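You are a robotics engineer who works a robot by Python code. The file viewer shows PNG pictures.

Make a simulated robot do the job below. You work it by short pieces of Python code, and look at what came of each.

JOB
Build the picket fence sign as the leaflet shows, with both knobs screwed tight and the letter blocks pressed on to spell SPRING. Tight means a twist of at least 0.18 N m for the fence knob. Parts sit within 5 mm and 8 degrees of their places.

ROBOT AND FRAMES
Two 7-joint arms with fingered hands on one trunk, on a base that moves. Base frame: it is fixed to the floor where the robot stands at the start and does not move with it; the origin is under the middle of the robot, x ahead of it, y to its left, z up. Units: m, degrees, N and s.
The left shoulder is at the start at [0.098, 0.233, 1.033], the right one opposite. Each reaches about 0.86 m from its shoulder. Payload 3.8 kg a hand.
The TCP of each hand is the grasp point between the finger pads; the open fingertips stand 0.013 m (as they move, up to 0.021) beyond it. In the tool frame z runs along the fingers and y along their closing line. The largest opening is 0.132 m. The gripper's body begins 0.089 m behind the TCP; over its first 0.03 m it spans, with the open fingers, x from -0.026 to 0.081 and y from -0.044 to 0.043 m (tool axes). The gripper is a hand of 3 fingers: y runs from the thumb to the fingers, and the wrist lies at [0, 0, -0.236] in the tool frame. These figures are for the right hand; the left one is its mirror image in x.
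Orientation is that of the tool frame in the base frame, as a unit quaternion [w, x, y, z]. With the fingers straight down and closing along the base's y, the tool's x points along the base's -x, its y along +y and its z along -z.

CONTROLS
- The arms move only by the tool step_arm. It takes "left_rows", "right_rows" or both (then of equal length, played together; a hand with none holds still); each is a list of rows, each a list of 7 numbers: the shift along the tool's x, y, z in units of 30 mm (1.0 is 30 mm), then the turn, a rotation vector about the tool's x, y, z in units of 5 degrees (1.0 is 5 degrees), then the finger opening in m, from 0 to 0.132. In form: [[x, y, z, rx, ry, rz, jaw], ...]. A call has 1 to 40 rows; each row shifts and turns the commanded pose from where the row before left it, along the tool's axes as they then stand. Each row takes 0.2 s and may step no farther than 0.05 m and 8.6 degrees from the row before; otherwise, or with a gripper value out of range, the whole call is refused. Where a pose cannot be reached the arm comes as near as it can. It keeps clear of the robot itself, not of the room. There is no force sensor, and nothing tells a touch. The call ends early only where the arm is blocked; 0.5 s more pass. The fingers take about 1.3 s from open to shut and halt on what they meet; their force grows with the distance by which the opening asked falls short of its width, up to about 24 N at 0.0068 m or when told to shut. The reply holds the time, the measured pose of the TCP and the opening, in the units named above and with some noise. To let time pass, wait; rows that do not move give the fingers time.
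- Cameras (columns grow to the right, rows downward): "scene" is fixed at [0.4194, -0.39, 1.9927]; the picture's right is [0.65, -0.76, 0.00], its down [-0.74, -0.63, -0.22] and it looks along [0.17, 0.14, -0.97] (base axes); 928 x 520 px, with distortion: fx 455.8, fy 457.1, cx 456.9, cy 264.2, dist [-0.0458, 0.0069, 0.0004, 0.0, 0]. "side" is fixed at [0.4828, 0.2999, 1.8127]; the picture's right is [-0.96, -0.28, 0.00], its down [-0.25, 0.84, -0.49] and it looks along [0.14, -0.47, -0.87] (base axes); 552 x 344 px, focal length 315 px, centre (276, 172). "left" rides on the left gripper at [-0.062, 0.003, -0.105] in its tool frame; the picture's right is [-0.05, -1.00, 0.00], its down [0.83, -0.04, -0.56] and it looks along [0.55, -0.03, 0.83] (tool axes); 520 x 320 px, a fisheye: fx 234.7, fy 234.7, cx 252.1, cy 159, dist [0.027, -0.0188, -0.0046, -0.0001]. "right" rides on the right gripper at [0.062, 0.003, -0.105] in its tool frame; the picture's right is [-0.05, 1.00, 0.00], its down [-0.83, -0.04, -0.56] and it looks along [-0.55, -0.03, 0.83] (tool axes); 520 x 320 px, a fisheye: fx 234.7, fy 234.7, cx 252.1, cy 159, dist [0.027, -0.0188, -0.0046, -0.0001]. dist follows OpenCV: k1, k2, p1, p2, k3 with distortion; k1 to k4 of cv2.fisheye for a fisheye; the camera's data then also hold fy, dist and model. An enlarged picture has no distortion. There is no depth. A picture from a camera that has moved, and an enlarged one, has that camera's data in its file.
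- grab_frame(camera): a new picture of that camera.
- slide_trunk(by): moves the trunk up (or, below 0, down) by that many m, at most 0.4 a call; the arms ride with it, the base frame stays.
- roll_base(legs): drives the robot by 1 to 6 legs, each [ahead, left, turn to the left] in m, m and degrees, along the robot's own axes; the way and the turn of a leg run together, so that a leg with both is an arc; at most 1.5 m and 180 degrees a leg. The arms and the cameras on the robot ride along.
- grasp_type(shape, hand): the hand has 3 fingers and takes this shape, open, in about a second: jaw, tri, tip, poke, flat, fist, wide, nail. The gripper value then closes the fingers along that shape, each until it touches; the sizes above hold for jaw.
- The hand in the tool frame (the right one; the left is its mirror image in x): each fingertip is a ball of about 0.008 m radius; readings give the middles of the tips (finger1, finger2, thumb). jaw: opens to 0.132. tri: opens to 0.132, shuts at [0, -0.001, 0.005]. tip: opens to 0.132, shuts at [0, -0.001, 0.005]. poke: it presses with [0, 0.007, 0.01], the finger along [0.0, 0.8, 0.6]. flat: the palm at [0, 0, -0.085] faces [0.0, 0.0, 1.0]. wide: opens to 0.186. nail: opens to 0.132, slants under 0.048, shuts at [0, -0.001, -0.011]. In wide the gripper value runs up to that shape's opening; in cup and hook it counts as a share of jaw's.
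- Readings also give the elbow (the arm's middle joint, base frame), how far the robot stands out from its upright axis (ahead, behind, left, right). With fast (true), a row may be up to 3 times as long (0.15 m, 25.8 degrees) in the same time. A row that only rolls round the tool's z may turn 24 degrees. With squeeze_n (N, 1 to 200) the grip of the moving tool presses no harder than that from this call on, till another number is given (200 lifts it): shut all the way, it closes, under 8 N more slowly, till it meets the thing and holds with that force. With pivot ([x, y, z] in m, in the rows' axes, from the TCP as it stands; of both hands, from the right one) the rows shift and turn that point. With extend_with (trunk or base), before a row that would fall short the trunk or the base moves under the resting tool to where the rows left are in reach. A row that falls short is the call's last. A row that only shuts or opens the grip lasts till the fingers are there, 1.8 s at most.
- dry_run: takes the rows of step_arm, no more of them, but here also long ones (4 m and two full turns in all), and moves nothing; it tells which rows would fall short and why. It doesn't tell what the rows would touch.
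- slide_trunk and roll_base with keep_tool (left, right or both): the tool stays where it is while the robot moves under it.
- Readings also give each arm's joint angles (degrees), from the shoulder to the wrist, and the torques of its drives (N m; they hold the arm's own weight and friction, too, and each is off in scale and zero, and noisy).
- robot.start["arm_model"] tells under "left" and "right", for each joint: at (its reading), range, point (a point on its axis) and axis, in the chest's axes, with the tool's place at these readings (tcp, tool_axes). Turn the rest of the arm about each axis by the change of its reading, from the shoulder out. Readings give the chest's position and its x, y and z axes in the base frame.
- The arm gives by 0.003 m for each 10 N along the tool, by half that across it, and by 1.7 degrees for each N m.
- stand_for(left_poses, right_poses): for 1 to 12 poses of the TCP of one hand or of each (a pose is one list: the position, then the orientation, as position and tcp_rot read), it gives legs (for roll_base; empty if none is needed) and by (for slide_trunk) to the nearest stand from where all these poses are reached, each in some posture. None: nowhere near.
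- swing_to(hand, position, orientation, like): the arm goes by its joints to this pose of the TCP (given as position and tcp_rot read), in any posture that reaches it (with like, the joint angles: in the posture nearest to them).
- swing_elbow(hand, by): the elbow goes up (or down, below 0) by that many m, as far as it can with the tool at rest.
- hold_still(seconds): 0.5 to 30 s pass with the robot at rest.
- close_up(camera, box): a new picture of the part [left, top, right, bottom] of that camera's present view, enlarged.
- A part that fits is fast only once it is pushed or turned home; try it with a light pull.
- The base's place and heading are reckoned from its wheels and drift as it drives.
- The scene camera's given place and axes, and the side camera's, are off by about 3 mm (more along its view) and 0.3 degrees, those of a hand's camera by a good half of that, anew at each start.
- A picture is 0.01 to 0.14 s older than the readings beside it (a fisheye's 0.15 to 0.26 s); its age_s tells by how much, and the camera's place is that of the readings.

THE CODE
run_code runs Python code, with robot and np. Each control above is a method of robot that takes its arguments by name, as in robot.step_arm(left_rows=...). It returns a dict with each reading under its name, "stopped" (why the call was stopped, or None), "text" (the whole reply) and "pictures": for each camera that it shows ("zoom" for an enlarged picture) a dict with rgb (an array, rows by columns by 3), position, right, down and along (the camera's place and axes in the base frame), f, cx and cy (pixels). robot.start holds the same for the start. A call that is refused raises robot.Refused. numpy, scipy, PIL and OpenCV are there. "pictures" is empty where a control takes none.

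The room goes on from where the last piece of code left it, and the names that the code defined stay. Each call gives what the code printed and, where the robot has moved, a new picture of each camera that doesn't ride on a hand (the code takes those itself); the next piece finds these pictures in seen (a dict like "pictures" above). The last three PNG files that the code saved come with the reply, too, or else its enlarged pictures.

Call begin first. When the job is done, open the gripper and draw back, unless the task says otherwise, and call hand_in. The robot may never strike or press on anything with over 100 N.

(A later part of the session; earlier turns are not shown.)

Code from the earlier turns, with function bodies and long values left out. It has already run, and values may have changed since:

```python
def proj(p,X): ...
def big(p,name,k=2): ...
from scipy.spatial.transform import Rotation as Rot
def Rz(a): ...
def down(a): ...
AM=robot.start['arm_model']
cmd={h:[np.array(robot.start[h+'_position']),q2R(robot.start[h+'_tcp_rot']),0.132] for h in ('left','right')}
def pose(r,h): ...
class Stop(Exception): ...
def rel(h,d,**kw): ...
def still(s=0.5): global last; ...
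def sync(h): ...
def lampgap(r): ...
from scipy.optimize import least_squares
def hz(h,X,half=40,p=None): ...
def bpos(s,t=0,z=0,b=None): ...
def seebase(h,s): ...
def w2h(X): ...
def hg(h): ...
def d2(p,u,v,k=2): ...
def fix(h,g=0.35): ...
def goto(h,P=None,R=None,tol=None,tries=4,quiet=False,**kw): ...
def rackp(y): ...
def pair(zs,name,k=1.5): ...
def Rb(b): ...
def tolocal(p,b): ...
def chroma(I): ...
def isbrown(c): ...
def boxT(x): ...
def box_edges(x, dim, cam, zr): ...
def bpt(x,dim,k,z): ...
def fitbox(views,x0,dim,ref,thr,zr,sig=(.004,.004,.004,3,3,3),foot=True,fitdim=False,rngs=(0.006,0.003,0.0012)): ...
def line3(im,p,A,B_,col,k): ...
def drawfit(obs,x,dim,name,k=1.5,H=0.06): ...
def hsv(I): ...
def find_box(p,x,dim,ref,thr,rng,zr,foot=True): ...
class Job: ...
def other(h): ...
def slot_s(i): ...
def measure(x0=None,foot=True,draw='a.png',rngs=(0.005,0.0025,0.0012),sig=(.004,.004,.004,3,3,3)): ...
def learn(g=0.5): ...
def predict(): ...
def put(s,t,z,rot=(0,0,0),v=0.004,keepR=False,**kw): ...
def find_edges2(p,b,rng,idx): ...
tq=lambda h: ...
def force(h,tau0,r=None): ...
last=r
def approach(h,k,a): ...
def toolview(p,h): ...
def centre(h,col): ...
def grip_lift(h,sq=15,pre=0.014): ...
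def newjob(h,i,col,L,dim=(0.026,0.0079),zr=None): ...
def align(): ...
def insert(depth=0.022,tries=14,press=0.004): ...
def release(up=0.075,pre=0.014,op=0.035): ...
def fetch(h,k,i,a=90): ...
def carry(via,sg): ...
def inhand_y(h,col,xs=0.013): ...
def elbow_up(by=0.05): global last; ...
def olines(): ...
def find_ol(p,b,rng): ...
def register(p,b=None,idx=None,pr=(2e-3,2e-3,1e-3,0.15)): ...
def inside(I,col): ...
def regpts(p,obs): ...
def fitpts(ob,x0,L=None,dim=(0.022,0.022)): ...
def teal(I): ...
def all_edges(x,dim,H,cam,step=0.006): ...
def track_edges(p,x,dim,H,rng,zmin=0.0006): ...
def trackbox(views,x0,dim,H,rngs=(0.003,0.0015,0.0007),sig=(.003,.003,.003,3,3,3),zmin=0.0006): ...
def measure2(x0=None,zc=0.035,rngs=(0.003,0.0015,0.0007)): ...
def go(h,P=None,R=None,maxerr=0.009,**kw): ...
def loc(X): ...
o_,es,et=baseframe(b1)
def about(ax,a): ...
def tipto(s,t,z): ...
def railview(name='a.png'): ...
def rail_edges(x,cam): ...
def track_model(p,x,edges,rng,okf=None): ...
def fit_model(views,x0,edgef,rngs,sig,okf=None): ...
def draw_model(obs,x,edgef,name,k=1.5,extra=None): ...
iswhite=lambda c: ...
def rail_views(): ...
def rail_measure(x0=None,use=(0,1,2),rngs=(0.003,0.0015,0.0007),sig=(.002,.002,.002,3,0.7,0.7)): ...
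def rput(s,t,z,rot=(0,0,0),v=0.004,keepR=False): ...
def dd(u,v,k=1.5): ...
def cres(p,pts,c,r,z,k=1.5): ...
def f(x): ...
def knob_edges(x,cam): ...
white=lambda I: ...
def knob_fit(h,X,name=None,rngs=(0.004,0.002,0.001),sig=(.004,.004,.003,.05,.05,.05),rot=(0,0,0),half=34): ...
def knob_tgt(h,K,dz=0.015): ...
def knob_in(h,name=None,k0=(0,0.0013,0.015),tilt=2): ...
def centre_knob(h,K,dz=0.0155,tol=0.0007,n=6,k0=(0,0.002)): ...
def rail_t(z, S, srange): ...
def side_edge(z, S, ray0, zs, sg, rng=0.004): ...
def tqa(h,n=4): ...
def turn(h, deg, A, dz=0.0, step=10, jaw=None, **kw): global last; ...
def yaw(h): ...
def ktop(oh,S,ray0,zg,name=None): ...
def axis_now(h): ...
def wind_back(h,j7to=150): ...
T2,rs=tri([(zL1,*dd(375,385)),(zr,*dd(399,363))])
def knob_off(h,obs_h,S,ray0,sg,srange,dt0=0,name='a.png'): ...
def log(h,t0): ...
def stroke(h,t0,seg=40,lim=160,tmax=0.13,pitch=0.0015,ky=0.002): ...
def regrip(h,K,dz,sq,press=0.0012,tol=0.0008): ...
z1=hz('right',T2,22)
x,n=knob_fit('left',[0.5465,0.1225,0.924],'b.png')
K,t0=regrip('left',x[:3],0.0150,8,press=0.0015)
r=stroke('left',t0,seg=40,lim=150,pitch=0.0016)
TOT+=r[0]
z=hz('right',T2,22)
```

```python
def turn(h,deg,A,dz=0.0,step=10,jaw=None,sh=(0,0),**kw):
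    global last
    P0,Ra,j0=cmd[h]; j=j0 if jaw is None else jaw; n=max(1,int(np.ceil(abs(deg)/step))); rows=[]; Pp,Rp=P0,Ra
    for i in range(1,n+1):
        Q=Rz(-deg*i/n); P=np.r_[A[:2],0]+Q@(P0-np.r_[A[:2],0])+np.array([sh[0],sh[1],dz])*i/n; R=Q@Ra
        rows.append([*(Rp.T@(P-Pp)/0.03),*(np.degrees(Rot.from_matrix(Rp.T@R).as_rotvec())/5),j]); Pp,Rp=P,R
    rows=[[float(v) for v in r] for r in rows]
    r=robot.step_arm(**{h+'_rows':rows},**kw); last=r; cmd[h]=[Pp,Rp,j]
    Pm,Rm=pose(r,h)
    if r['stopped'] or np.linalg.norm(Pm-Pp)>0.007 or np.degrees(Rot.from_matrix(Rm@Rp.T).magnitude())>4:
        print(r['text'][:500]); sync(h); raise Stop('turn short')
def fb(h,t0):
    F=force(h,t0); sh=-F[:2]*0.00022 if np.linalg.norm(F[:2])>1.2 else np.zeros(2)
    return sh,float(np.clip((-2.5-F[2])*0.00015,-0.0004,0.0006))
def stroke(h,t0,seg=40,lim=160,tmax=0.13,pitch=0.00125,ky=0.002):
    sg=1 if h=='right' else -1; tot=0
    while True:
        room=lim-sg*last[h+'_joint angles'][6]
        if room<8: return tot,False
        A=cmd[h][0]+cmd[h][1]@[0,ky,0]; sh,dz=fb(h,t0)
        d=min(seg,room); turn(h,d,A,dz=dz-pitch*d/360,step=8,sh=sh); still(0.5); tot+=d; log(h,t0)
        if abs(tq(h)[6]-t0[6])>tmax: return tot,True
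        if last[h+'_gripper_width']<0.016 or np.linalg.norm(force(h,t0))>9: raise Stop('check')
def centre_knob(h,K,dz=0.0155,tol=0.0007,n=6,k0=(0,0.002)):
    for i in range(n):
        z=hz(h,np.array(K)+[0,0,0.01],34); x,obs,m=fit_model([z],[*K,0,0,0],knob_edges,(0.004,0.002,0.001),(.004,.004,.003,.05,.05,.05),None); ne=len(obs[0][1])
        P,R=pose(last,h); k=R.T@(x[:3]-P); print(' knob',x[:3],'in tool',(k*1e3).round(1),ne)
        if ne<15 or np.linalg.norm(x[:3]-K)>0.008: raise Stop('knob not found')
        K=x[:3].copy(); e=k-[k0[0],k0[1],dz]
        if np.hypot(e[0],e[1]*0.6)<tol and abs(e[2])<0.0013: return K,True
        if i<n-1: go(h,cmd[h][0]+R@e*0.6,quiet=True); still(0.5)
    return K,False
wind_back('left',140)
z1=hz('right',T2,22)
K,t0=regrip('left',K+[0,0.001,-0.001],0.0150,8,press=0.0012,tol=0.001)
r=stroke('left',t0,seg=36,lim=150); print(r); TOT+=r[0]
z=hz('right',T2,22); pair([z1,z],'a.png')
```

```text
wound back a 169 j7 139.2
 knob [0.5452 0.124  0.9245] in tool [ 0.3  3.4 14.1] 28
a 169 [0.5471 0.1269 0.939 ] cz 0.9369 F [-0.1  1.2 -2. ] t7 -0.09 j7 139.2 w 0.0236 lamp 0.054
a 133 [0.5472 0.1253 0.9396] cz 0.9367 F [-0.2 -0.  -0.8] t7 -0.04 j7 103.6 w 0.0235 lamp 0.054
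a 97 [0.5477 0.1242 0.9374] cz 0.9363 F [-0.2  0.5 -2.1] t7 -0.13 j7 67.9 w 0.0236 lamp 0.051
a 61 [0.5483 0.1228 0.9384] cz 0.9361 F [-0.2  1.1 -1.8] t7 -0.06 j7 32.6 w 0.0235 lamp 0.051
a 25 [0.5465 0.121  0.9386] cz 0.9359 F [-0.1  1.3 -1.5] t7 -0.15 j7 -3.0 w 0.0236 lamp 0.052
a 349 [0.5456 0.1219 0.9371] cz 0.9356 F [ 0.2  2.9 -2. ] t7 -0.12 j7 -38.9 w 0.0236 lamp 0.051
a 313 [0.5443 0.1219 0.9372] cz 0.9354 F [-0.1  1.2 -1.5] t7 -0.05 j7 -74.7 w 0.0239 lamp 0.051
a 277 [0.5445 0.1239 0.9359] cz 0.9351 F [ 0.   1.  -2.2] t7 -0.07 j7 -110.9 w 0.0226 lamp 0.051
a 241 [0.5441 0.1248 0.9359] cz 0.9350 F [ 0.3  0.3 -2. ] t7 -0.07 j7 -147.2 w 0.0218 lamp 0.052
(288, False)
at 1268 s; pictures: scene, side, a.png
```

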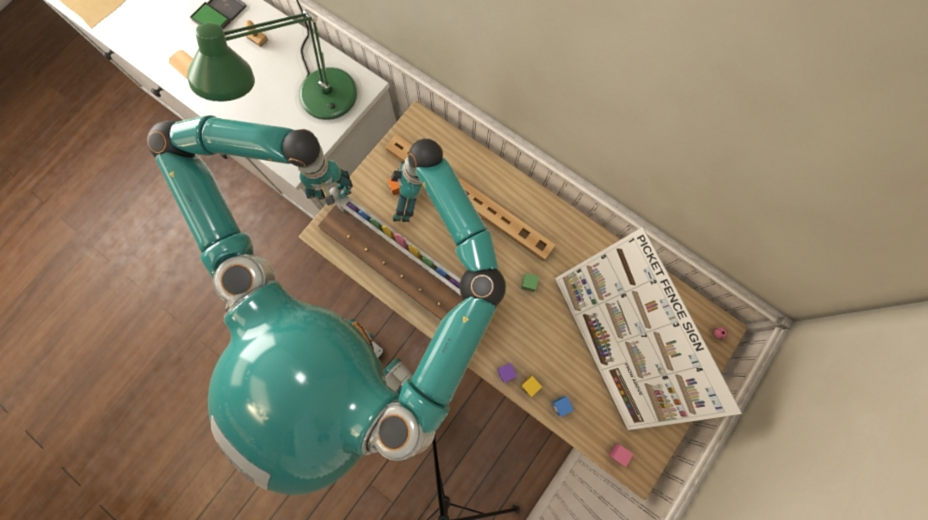

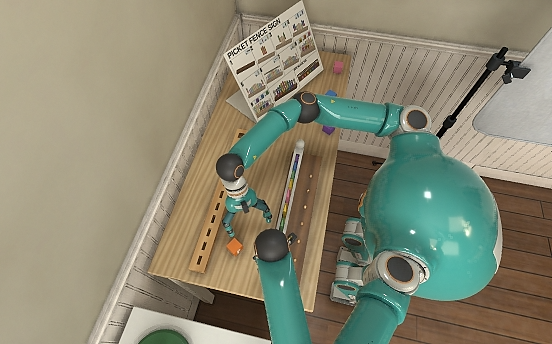

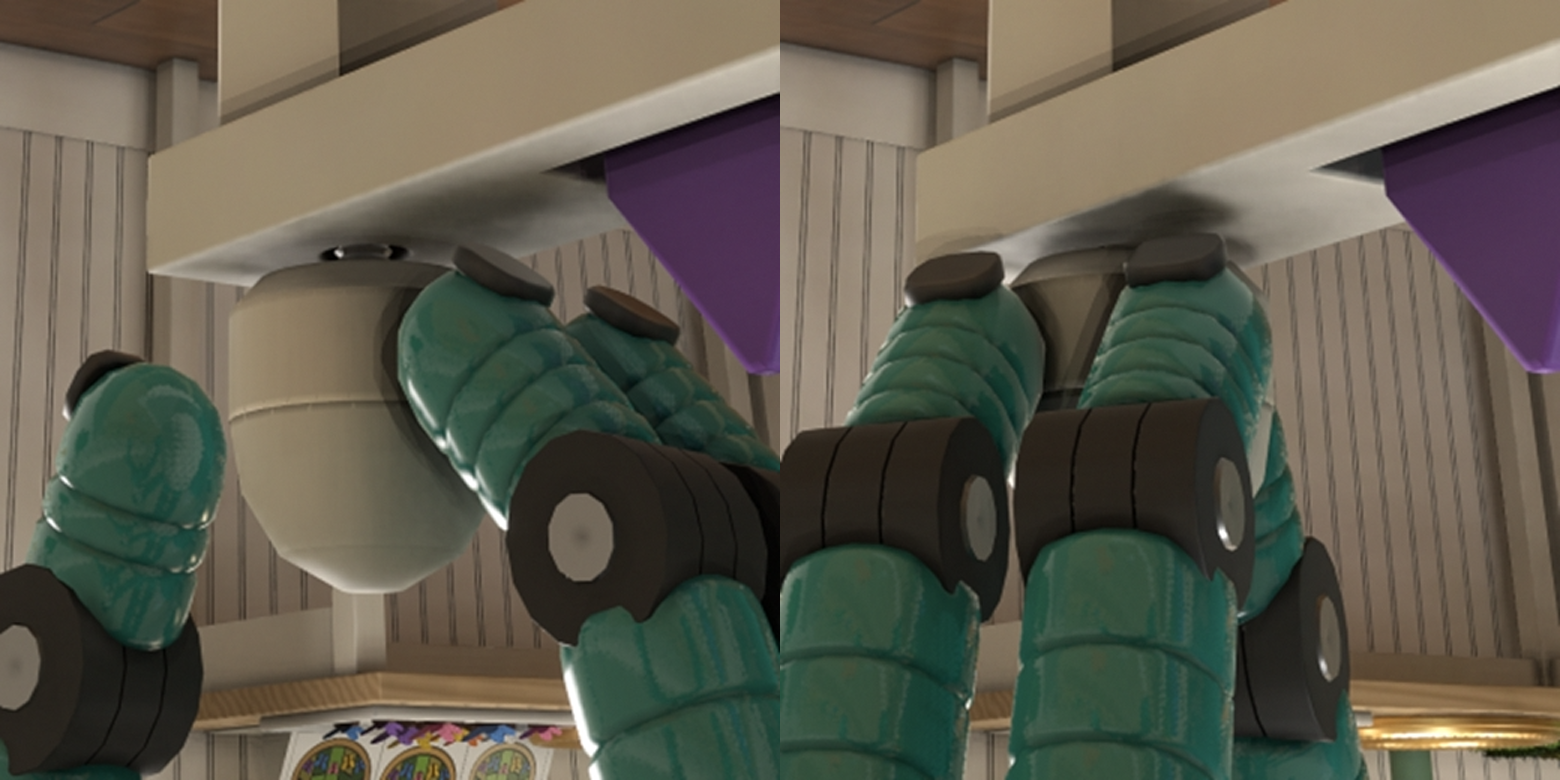

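```python
wind_back('left',140)
z1=hz('right',T2,22)
K,t0=regrip('left',K+[0,0.0,-0.001],0.0155,10,press=0.0012,tol=0.001)
r=stroke('left',t0,seg=36,lim=150); print(r); TOT+=r[0]
wind_back('left',140)
z=hz('right',T2,22); pair([z1,z],'a.png'); print(TOT)
```

```text
wound back a 168 j7 138.6
 knob [0.546  0.1236 0.9222] in tool [-0.9  2.4 15.6] 33
a 168 [0.545  0.1261 0.9375] cz 0.9374 F [-0.4  1.8 -1.4] t7 -0.07 j7 138.5 w 0.0205 lamp 0.057
a 132 [0.5473 0.1241 0.9377] cz 0.9371 F [-0.2  1.1 -2.8] t7 -0.16 j7 103.2 w 0.0205 lamp 0.054
a 96 [0.5483 0.123  0.9371] cz 0.9370 F [-0.2  1.2 -2.5] t7 -0.11 j7 67.4 w 0.0205 lamp 0.053
a 60 [0.5484 0.1222 0.9378] cz 0.9369 F [ 0.3  1.  -2.8] t7 -0.09 j7 31.7 w 0.0208 lamp 0.051
a 24 [0.5453 0.1206 0.9377] cz 0.9368 F [ 0.1  0.9 -1.8] t7 -0.13 j7 -4.1 w 0.0208 lamp 0.051
a 348 [0.5453 0.1196 0.9367] cz 0.9366 F [ 0.6  0.3 -2.6] t7 -0.12 j7 -39.2 w 0.0209 lamp 0.049
a 312 [0.5439 0.1222 0.9361] cz 0.9365 F [ 0.4  0.8 -1.7] t7 -0.13 j7 -75.4 w 0.0209 lamp 0.051
a 276 [0.5435 0.1231 0.9371] cz 0.9362 F [0.4 0.6 0.8] t7 -0.09 j7 -111.5 w 0.0208 lamp 0.05
a 240 [0.5431 0.1233 0.9375] cz 0.9357 F [ 0.3  0.6 -2.2] t7 -0.13 j7 -148.0 w 0.0208 lamp 0.051
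(288, False)
wound back a 168 j7 138.3
1080.0
at 1304 s; pictures: scene, side, a.png
```

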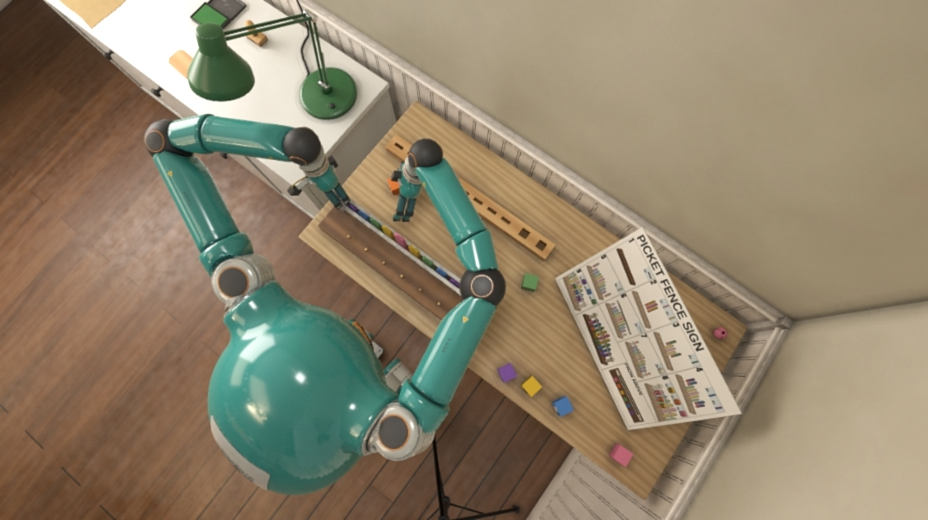

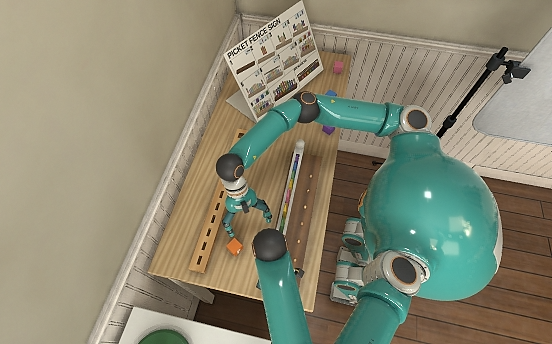

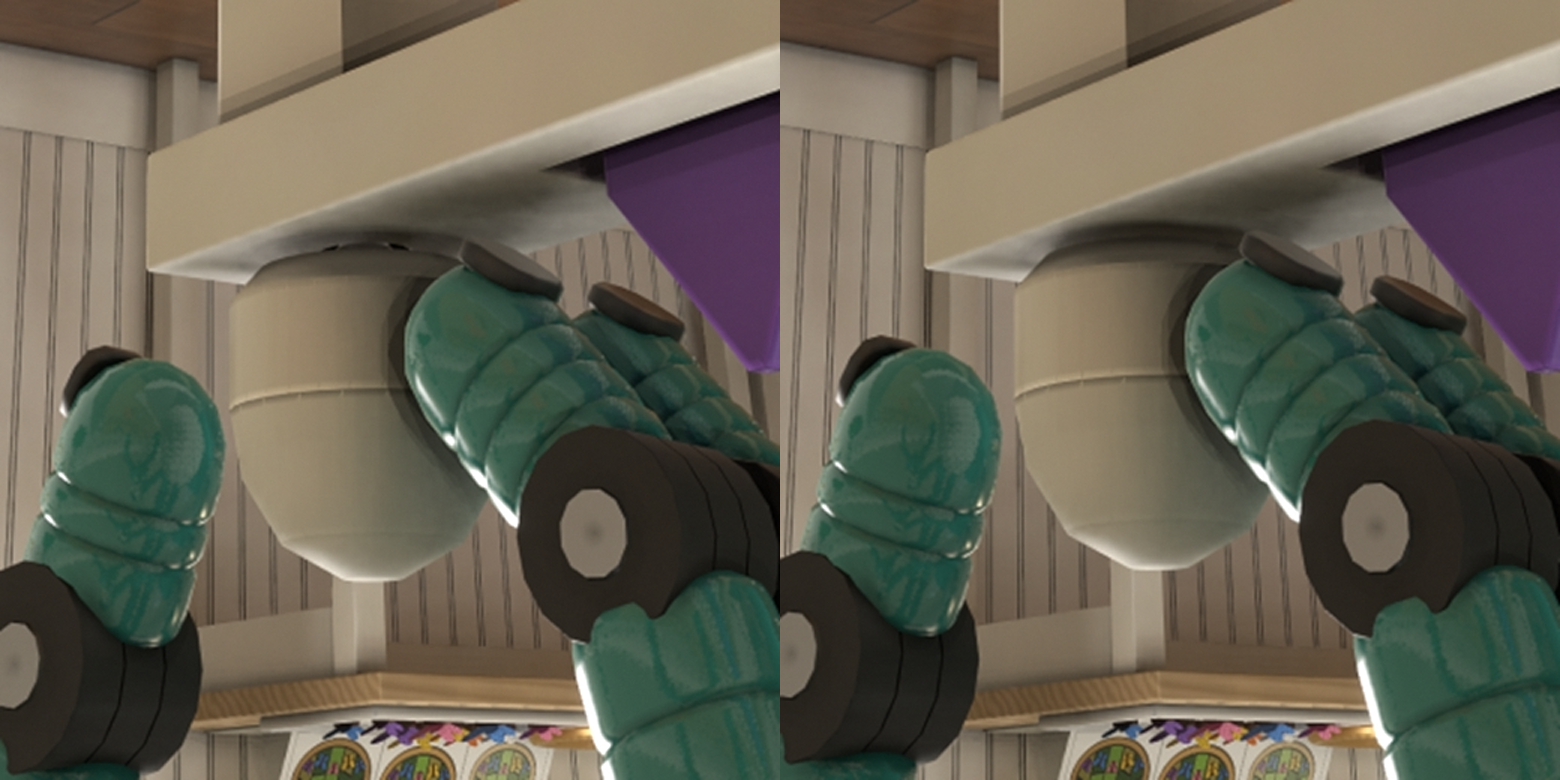

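```python
K,t0=regrip('left',K+[0,0.0,-0.001],0.0165,16,press=0.0012,tol=0.0009); print(t0[6])
r=stroke('left',t0,seg=24,lim=150,tmax=0.12); print(r); TOT+=r[0]
z1=z; z=hz('right',T2,22); pair([z1,z],'a.png'); print(TOT)
```

```text
knob [0.5458 0.1228 0.9222] in tool [-1.1  2.  15.5] 33
 knob [0.5464 0.1217 0.9225] in tool [ 0.   3.3 16.7] 33
a 168 [0.547  0.1249 0.9392] cz 0.9375 F [ 0.1  0.2 -2. ] t7 -0.07 j7 138.4 w 0.0218 lamp 0.056
-0.08333333333333333
a 144 [0.5466 0.1249 0.9388] cz 0.9373 F [ 0.1  0.3 -5.2] t7 -0.10 j7 114.5 w 0.0217 lamp 0.055
a 120 [0.5455 0.124  0.9395] cz 0.9376 F [-0.3  0.8 -3.5] t7 -0.12 j7 90.6 w 0.0215 lamp 0.054
a 96 [0.5469 0.1234 0.9379] cz 0.9377 F [-0.3  0.5 -4.2] t7 -0.13 j7 67.4 w 0.0215 lamp 0.053
a 72 [0.5481 0.1221 0.939 ] cz 0.9379 F [-0.4  0.8 -2.5] t7 -0.12 j7 43.5 w 0.0215 lamp 0.05
a 48 [0.5468 0.1222 0.939 ] cz 0.9378 F [-0.6  1.4 -4.3] t7 -0.13 j7 19.4 w 0.0215 lamp 0.05
a 24 [0.545  0.1214 0.9393] cz 0.9380 F [-0.6  0.7 -2.6] t7 -0.13 j7 -4.3 w 0.0215 lamp 0.051
a 0 [0.5456 0.1207 0.9386] cz 0.9379 F [-0.4  3.1 -2.1] t7 -0.12 j7 -27.7 w 0.0219 lamp 0.05
a 336 [0.5445 0.1207 0.9377] cz 0.9378 F [-0.1  0.7 -2.5] t7 -0.13 j7 -51.6 w 0.0219 lamp 0.052
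a 312 [0.5444 0.1211 0.9376] cz 0.9377 F [-0.1  1.7 -2.6] t7 -0.12 j7 -75.6 w 0.0219 lamp 0.05
a 288 [0.5431 0.12   0.9382] cz 0.9376 F [-0.1  1.2 -3.5] t7 -0.12 j7 -99.4 w 0.0219 lamp 0.05
a 264 [0.5429 0.1208 0.9382] cz 0.9377 F [ 0.2  0.6 -3.1] t7 -0.14 j7 -123.8 w 0.0219 lamp 0.051
a 240 [0.5427 0.1211 0.9381] cz 0.9377 F [ 0.1 -0.2  0.6] t7 -0.07 j7 -147.6 w 0.0219 lamp 0.05
(288, False)
1368.0
at 1327 s; pictures: scene, side, a.png
```

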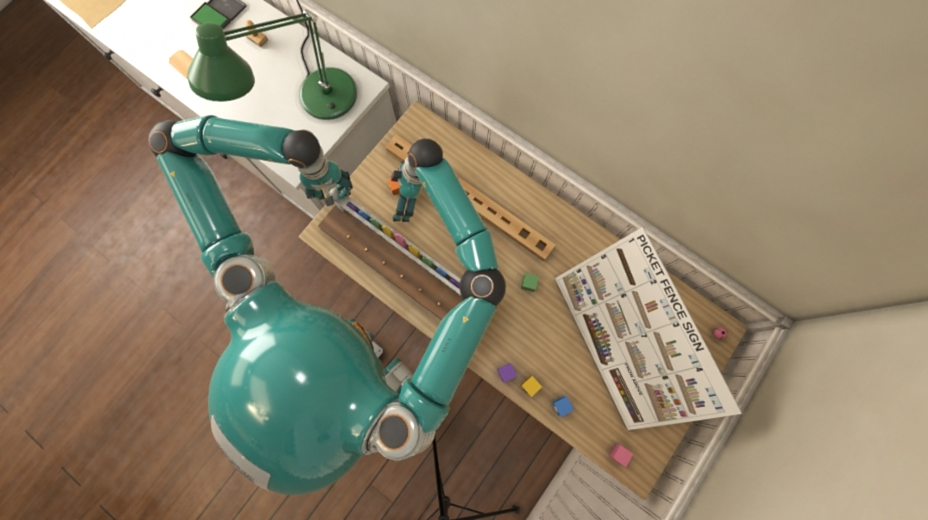

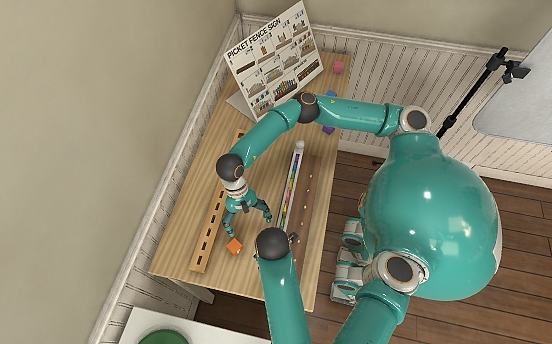

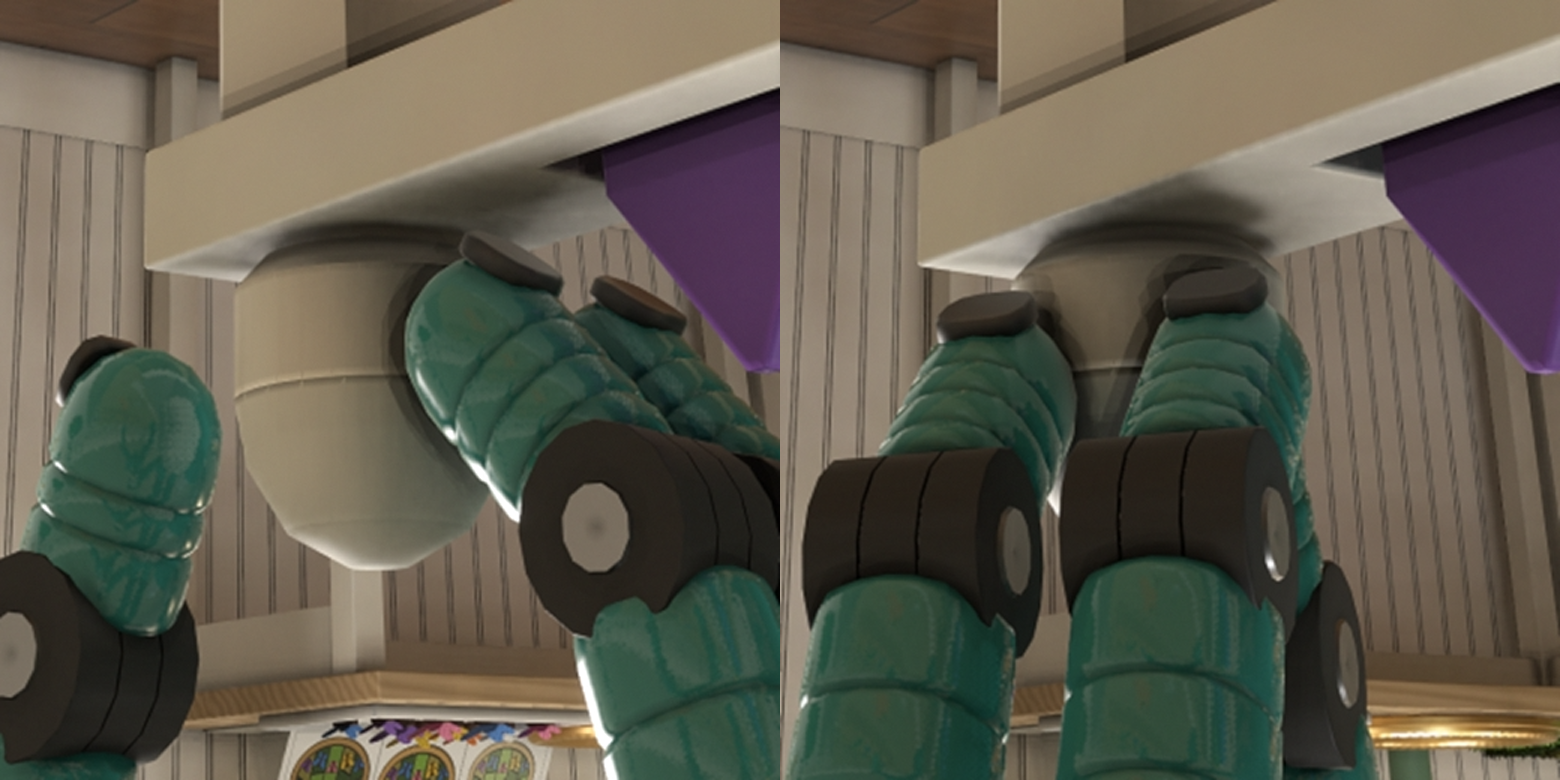

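```python
wind_back('left',130)
z1=hz('right',T2,22)
K,t0=regrip('left',K+[0,0.0,-0.001],0.0155,20,press=0.0012,tol=0.0009); t0=t0.copy(); print(t0[6])
r=stroke('left',t0,seg=15,lim=150,tmax=0.14); print(r); TOT+=r[0]
z=hz('right',T2,22); pair([z1,z],'a.png'); print(TOT)
```

```text
wound back a 158 j7 128.0
 knob [0.5458 0.1228 0.9216] in tool [ 0.4  3.6 16.3] 33
 knob [0.5458 0.1222 0.9218] in tool [ 1.5  2.1 19. ] 33
 knob [0.5451 0.1211 0.9216] in tool [-1.1  3.5 12.8] 32
 knob [0.5457 0.1222 0.9211] in tool [ 0.3 -0.7 18.2] 33
 knob [0.5465 0.1232 0.922 ] in tool [-0.   0.4 16.1] 34
 knob [0.5462 0.1214 0.9219] in tool [-0.6  3.3 17.1] 32
 knob [0.5446 0.1223 0.922 ] in tool [-1.4  2.9 15.5] 33
 knob [0.5454 0.1221 0.9212] in tool [-0.4  2.6 16. ] 33
a 158 [0.5453 0.1235 0.9357] cz 0.9354 F [-0.4 -0.5 -2.5] t7 -0.08 j7 128.5 w 0.0198 lamp 0.055
-0.08333333333333333
a 143 [0.5459 0.1238 0.9356] cz 0.9353 F [-0.5  0.1 -3.2] t7 -0.14 j7 113.7 w 0.0198 lamp 0.054
a 128 [0.5463 0.1234 0.9358] cz 0.9354 F [-0.3 -2.9 -3.5] t7 -0.13 j7 98.9 w 0.0198 lamp 0.055
a 113 [0.5467 0.1236 0.9357] cz 0.9355 F [-0.6 -0.3 -3.2] t7 -0.11 j7 83.9 w 0.0198 lamp 0.054
a 98 [0.5468 0.123  0.9357] cz 0.9355 F [-1.3 -1.1 -2.6] t7 -0.17 j7 69.5 w 0.0198 lamp 0.053
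a 83 [0.5482 0.1211 0.9351] cz 0.9355 F [-0.5  0.3 -2.7] t7 -0.18 j7 54.4 w 0.0198 lamp 0.051
a 68 [0.5469 0.1221 0.935 ] cz 0.9354 F [-1.7 -1.  -3.2] t7 -0.20 j7 39.8 w 0.0198 lamp 0.053
a 53 [0.5471 0.1218 0.9351] cz 0.9355 F [-1.3  2.  -2.1] t7 -0.29 j7 24.6 w 0.0197 lamp 0.053
(105, True)
1473.0
at 1355 s; pictures: scene, side, a.png
```

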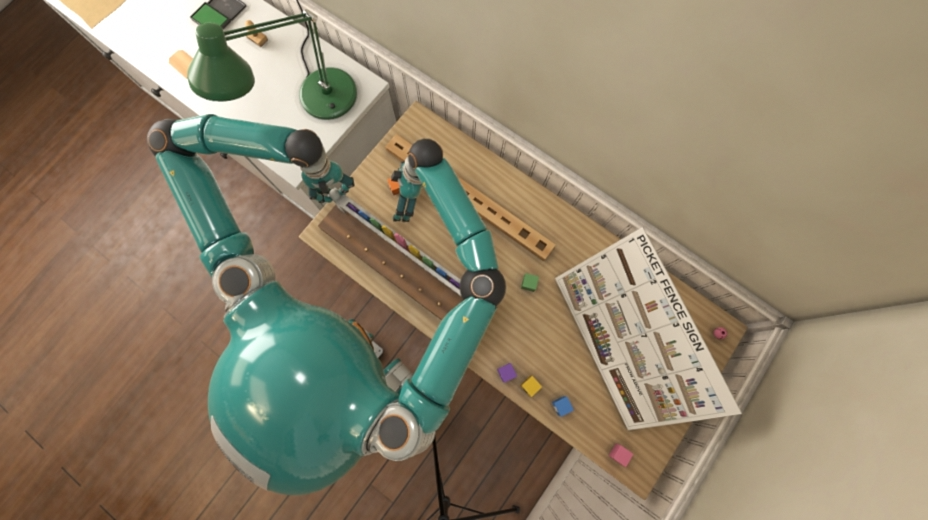

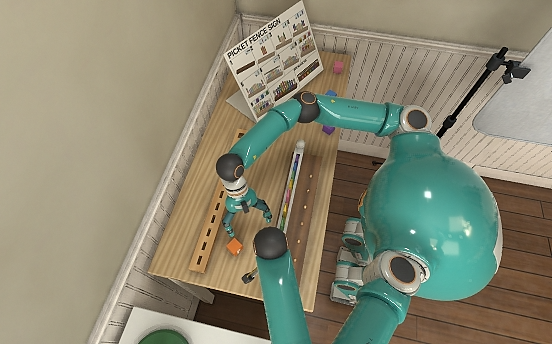

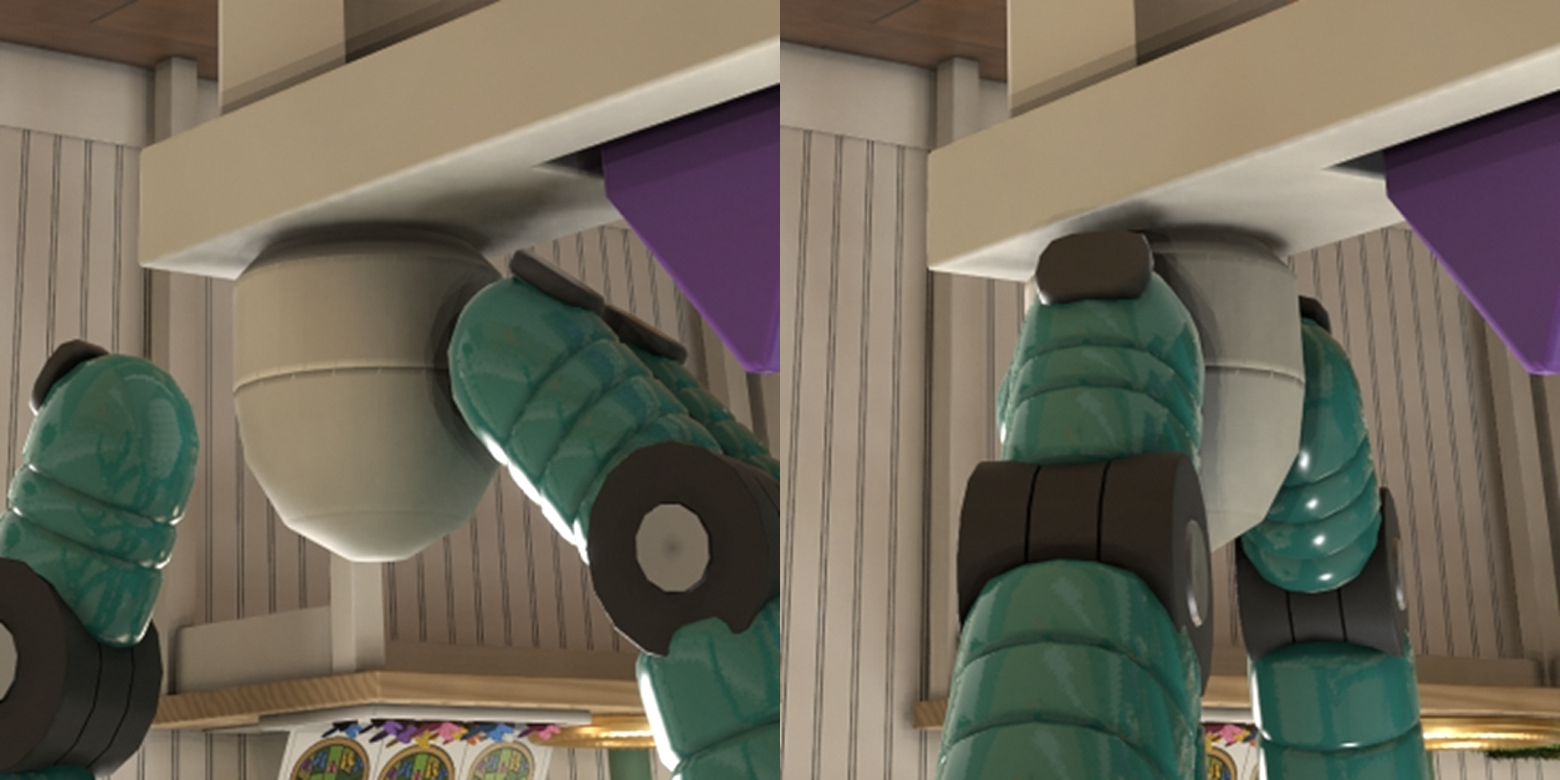

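```python
base7=-0.105
for i in range(8):
    A=cmd['left'][0]+cmd['left'][1]@[0,0.002,0]; sh,dz=fb('left',t0)
    turn('left',8,A,step=4,sh=sh*0.7,dz=dz,squeeze_n=20); ta=tqa('left',5); log('left',t0); print('   twist %.3f'%(base7-ta[6]))
    if base7-ta[6]>0.295 or np.linalg.norm(force('left',t0))>9: break
z1=hz('right',T2,22); pair([z1,hz('left',K+[0,0,0.01],34)],'a.png')
```

```text
a 45 [0.5467 0.1203 0.9363] cz 0.9354 F [-1.1  1.3 -3.3] t7 -0.29 j7 16.9 w 0.0195 lamp 0.052
   twist 0.181
a 37 [0.5469 0.1199 0.9362] cz 0.9356 F [-0.8  0.8 -3. ] t7 -0.35 j7 9.3 w 0.0195 lamp 0.051
   twist 0.231
a 29 [0.547  0.1196 0.9362] cz 0.9356 F [-0.4  0.5 -2.6] t7 -0.35 j7 1.3 w 0.0194 lamp 0.051
   twist 0.239
a 21 [0.5469 0.1199 0.9361] cz 0.9357 F [-0.5  3.8 -2. ] t7 -0.38 j7 -7.0 w 0.0192 lamp 0.05
   twist 0.267
a 13 [0.5471 0.1207 0.9354] cz 0.9356 F [-0.5  0.7 -2.8] t7 -0.38 j7 -14.3 w 0.0192 lamp 0.049
   twist 0.307
at 1372 s; pictures: scene, side, a.png
```

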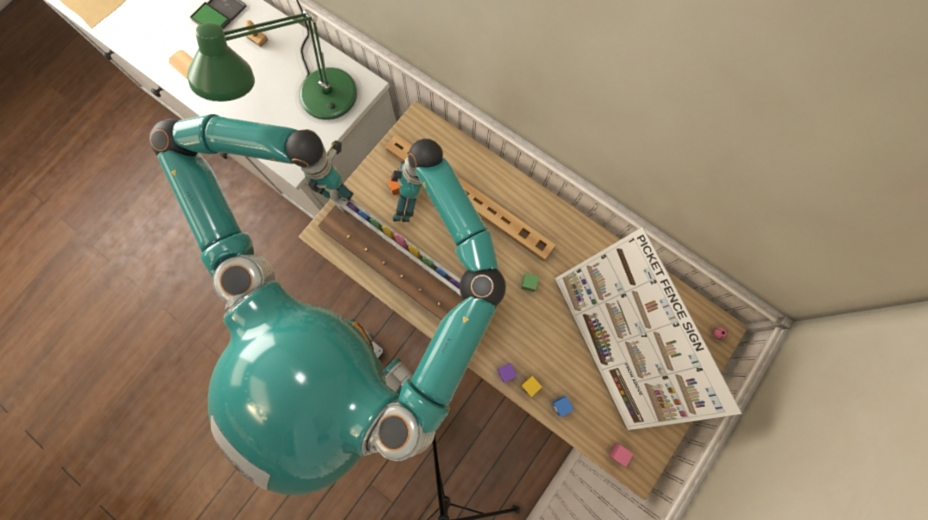

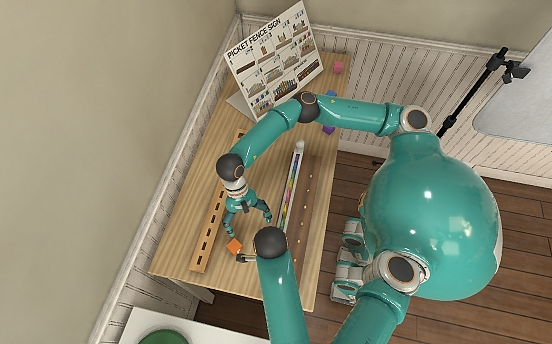

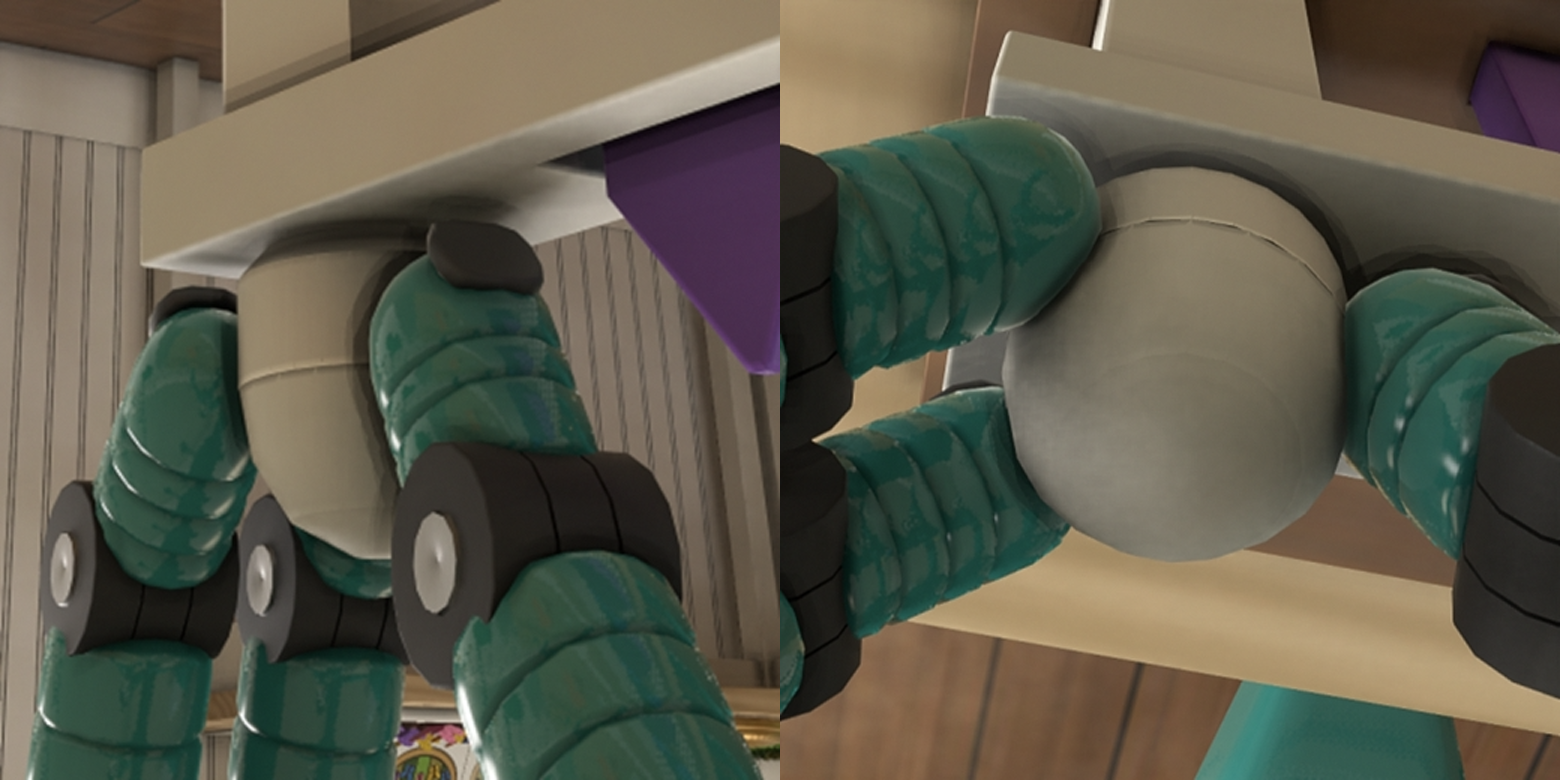

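```python
go('left',jaw=0.038,quiet=True); still(0.5); ta=tqa('left',3); print('free',ta[6])
goto('left',cmd['left'][0]+[0,0,0.04],v=0.008)
z=hz('right',T2,22); z2=hz('right',bpos(-0.2141,0,0.04),48); pair([z,z2],'a.png')
zo=hz('right',[0.69,0.058,0.82],40); big(zo,'b.png',1.5)
print(AM['right']['range'],AM['left']['range'])
```

```text
free -0.09333333333333332
left t=1377 [0.5461 0.12   0.9746] err [-1.2  1.2 -1. ] rot [-0.1  0.1 -0.1] w 0.0378 q [129.  98. -67. 126. -60. 102. -14.] lamp 0.049
[[-66.0, 170.0], [-23.0, 147.0], [-147.0, 147.0], [2.0, 144.0], [-164.0, 164.0], [-115.0, 115.0], [-172.0, 172.0]] [[-66.0, 170.0], [-23.0, 147.0], [-147.0, 147.0], [2.0, 144.0], [-164.0, 164.0], [-115.0, 115.0], [-172.0, 172.0]]
at 1377 s; pictures: scene, side, a.png, b.png
```

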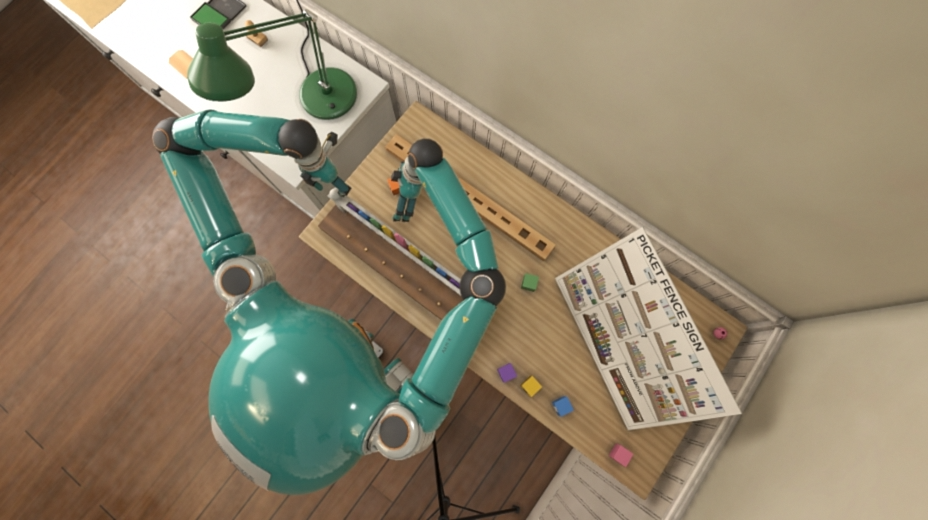

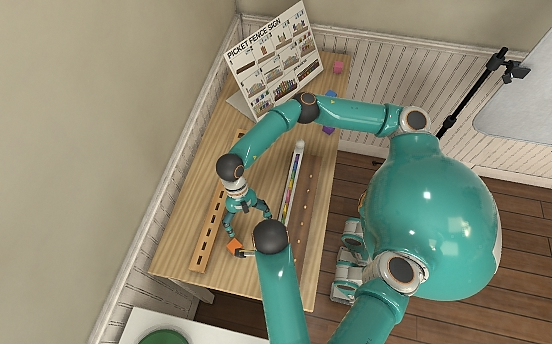

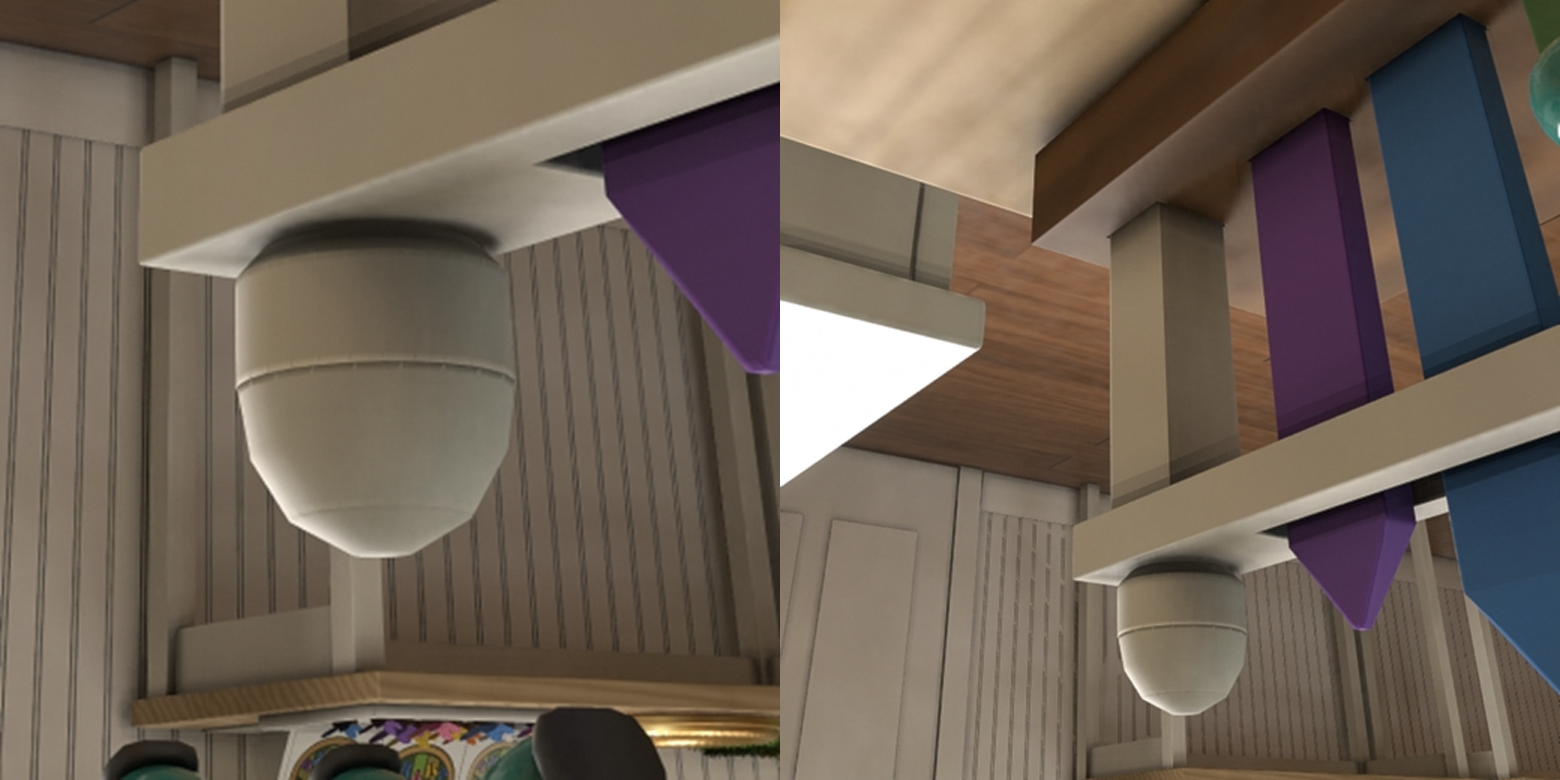

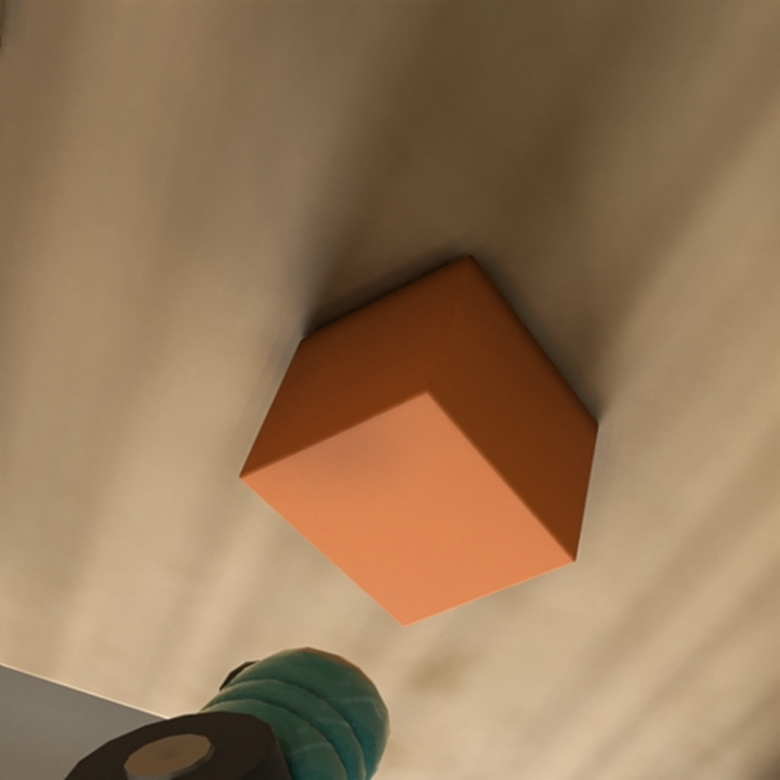

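```python
pts={'b0':(471,255),'b1':(301,338),'b2':(598,427),'t0':(427,390),'t1':(239,476),'t2':(577,561),'t3':(404,625)}
def f(x):
    c=x[:2];w,d,H,a=x[2:6]; Rr_=Rz(a); out=[]
    for k,uv in pts.items():
        sx,sy={'0':(1,-1),'1':(1,1),'2':(-1,-1),'3':(-1,1)}[k[1]]
        X=np.r_[c,0.8]+Rr_@[sx*w/2,sy*d/2,H if k[0]=='t' else 0]; out+=list(proj(zo,X)[0]-dd(*uv))
    return out
s=least_squares(f,[0.69,0.058,0.035,0.035,0.035,-20],x_scale=[1e-3]*5+[1]); print(s.x,np.abs(s.fun).max())
goto('left',[0.50,0.19,0.975],down(60),v=0.015)
goto('left',[0.46,0.23,0.96],down(120),v=0.015)
goto('right',[0.67,-0.10,0.92],down(138),v=0.015,w=4,jaw=0.06)
goto('right',[0.68,-0.28,0.94],down(160),v=0.02)
goto('right',[0.70,-0.37,0.92],down(175),v=0.015)
p=hg('right'); big(p,'a.png',2); zg=hz('right',[0.712,-0.39,0.82],45); big(zg,'b.png',1.5)
```

```text
[  0.6893   0.0646   0.0359   0.0354   0.0352 -27.4353] 0.739799737373005
left t=1379 [0.4984 0.191  0.9745] err [-1.6  1.  -0.5] rot [-0.1  0.1  0.3] w 0.0378 q [136. 115. -74. 131. -58. 104.  20.] lamp 0.087
left t=1382 [0.46   0.2304 0.9602] err [0.  0.4 0.2] rot [0.4 0.2 0.1] w 0.0378 q [127. 128. -68. 135. -59. 103.  70.] lamp 0.099
right t=1385 [ 0.6714 -0.1005  0.921 ] err [ 1.4 -0.5  1. ] rot [0.1 0.2 0.1] w 0.0599 q [136.  35. -80.  81. -72.  92.  28.] lamp 0.099
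right t=1387 [ 0.6828 -0.2814  0.9418] err [ 2.8 -1.4  1.8] rot [-0.  -0.2 -0.1] w 0.0599 q [132.  63. -77.  98. -72.  97.  -5.] lamp 0.098
right t=1390 [ 0.6978 -0.3707  0.9204] err [-2.2 -0.7  0.4] rot [-0.  -0.3  0.1] w 0.0599 q [127.  74. -77.  98. -74.  96. -32.] lamp 0.098
at 1390 s; pictures: scene, side, a.png, b.png
```

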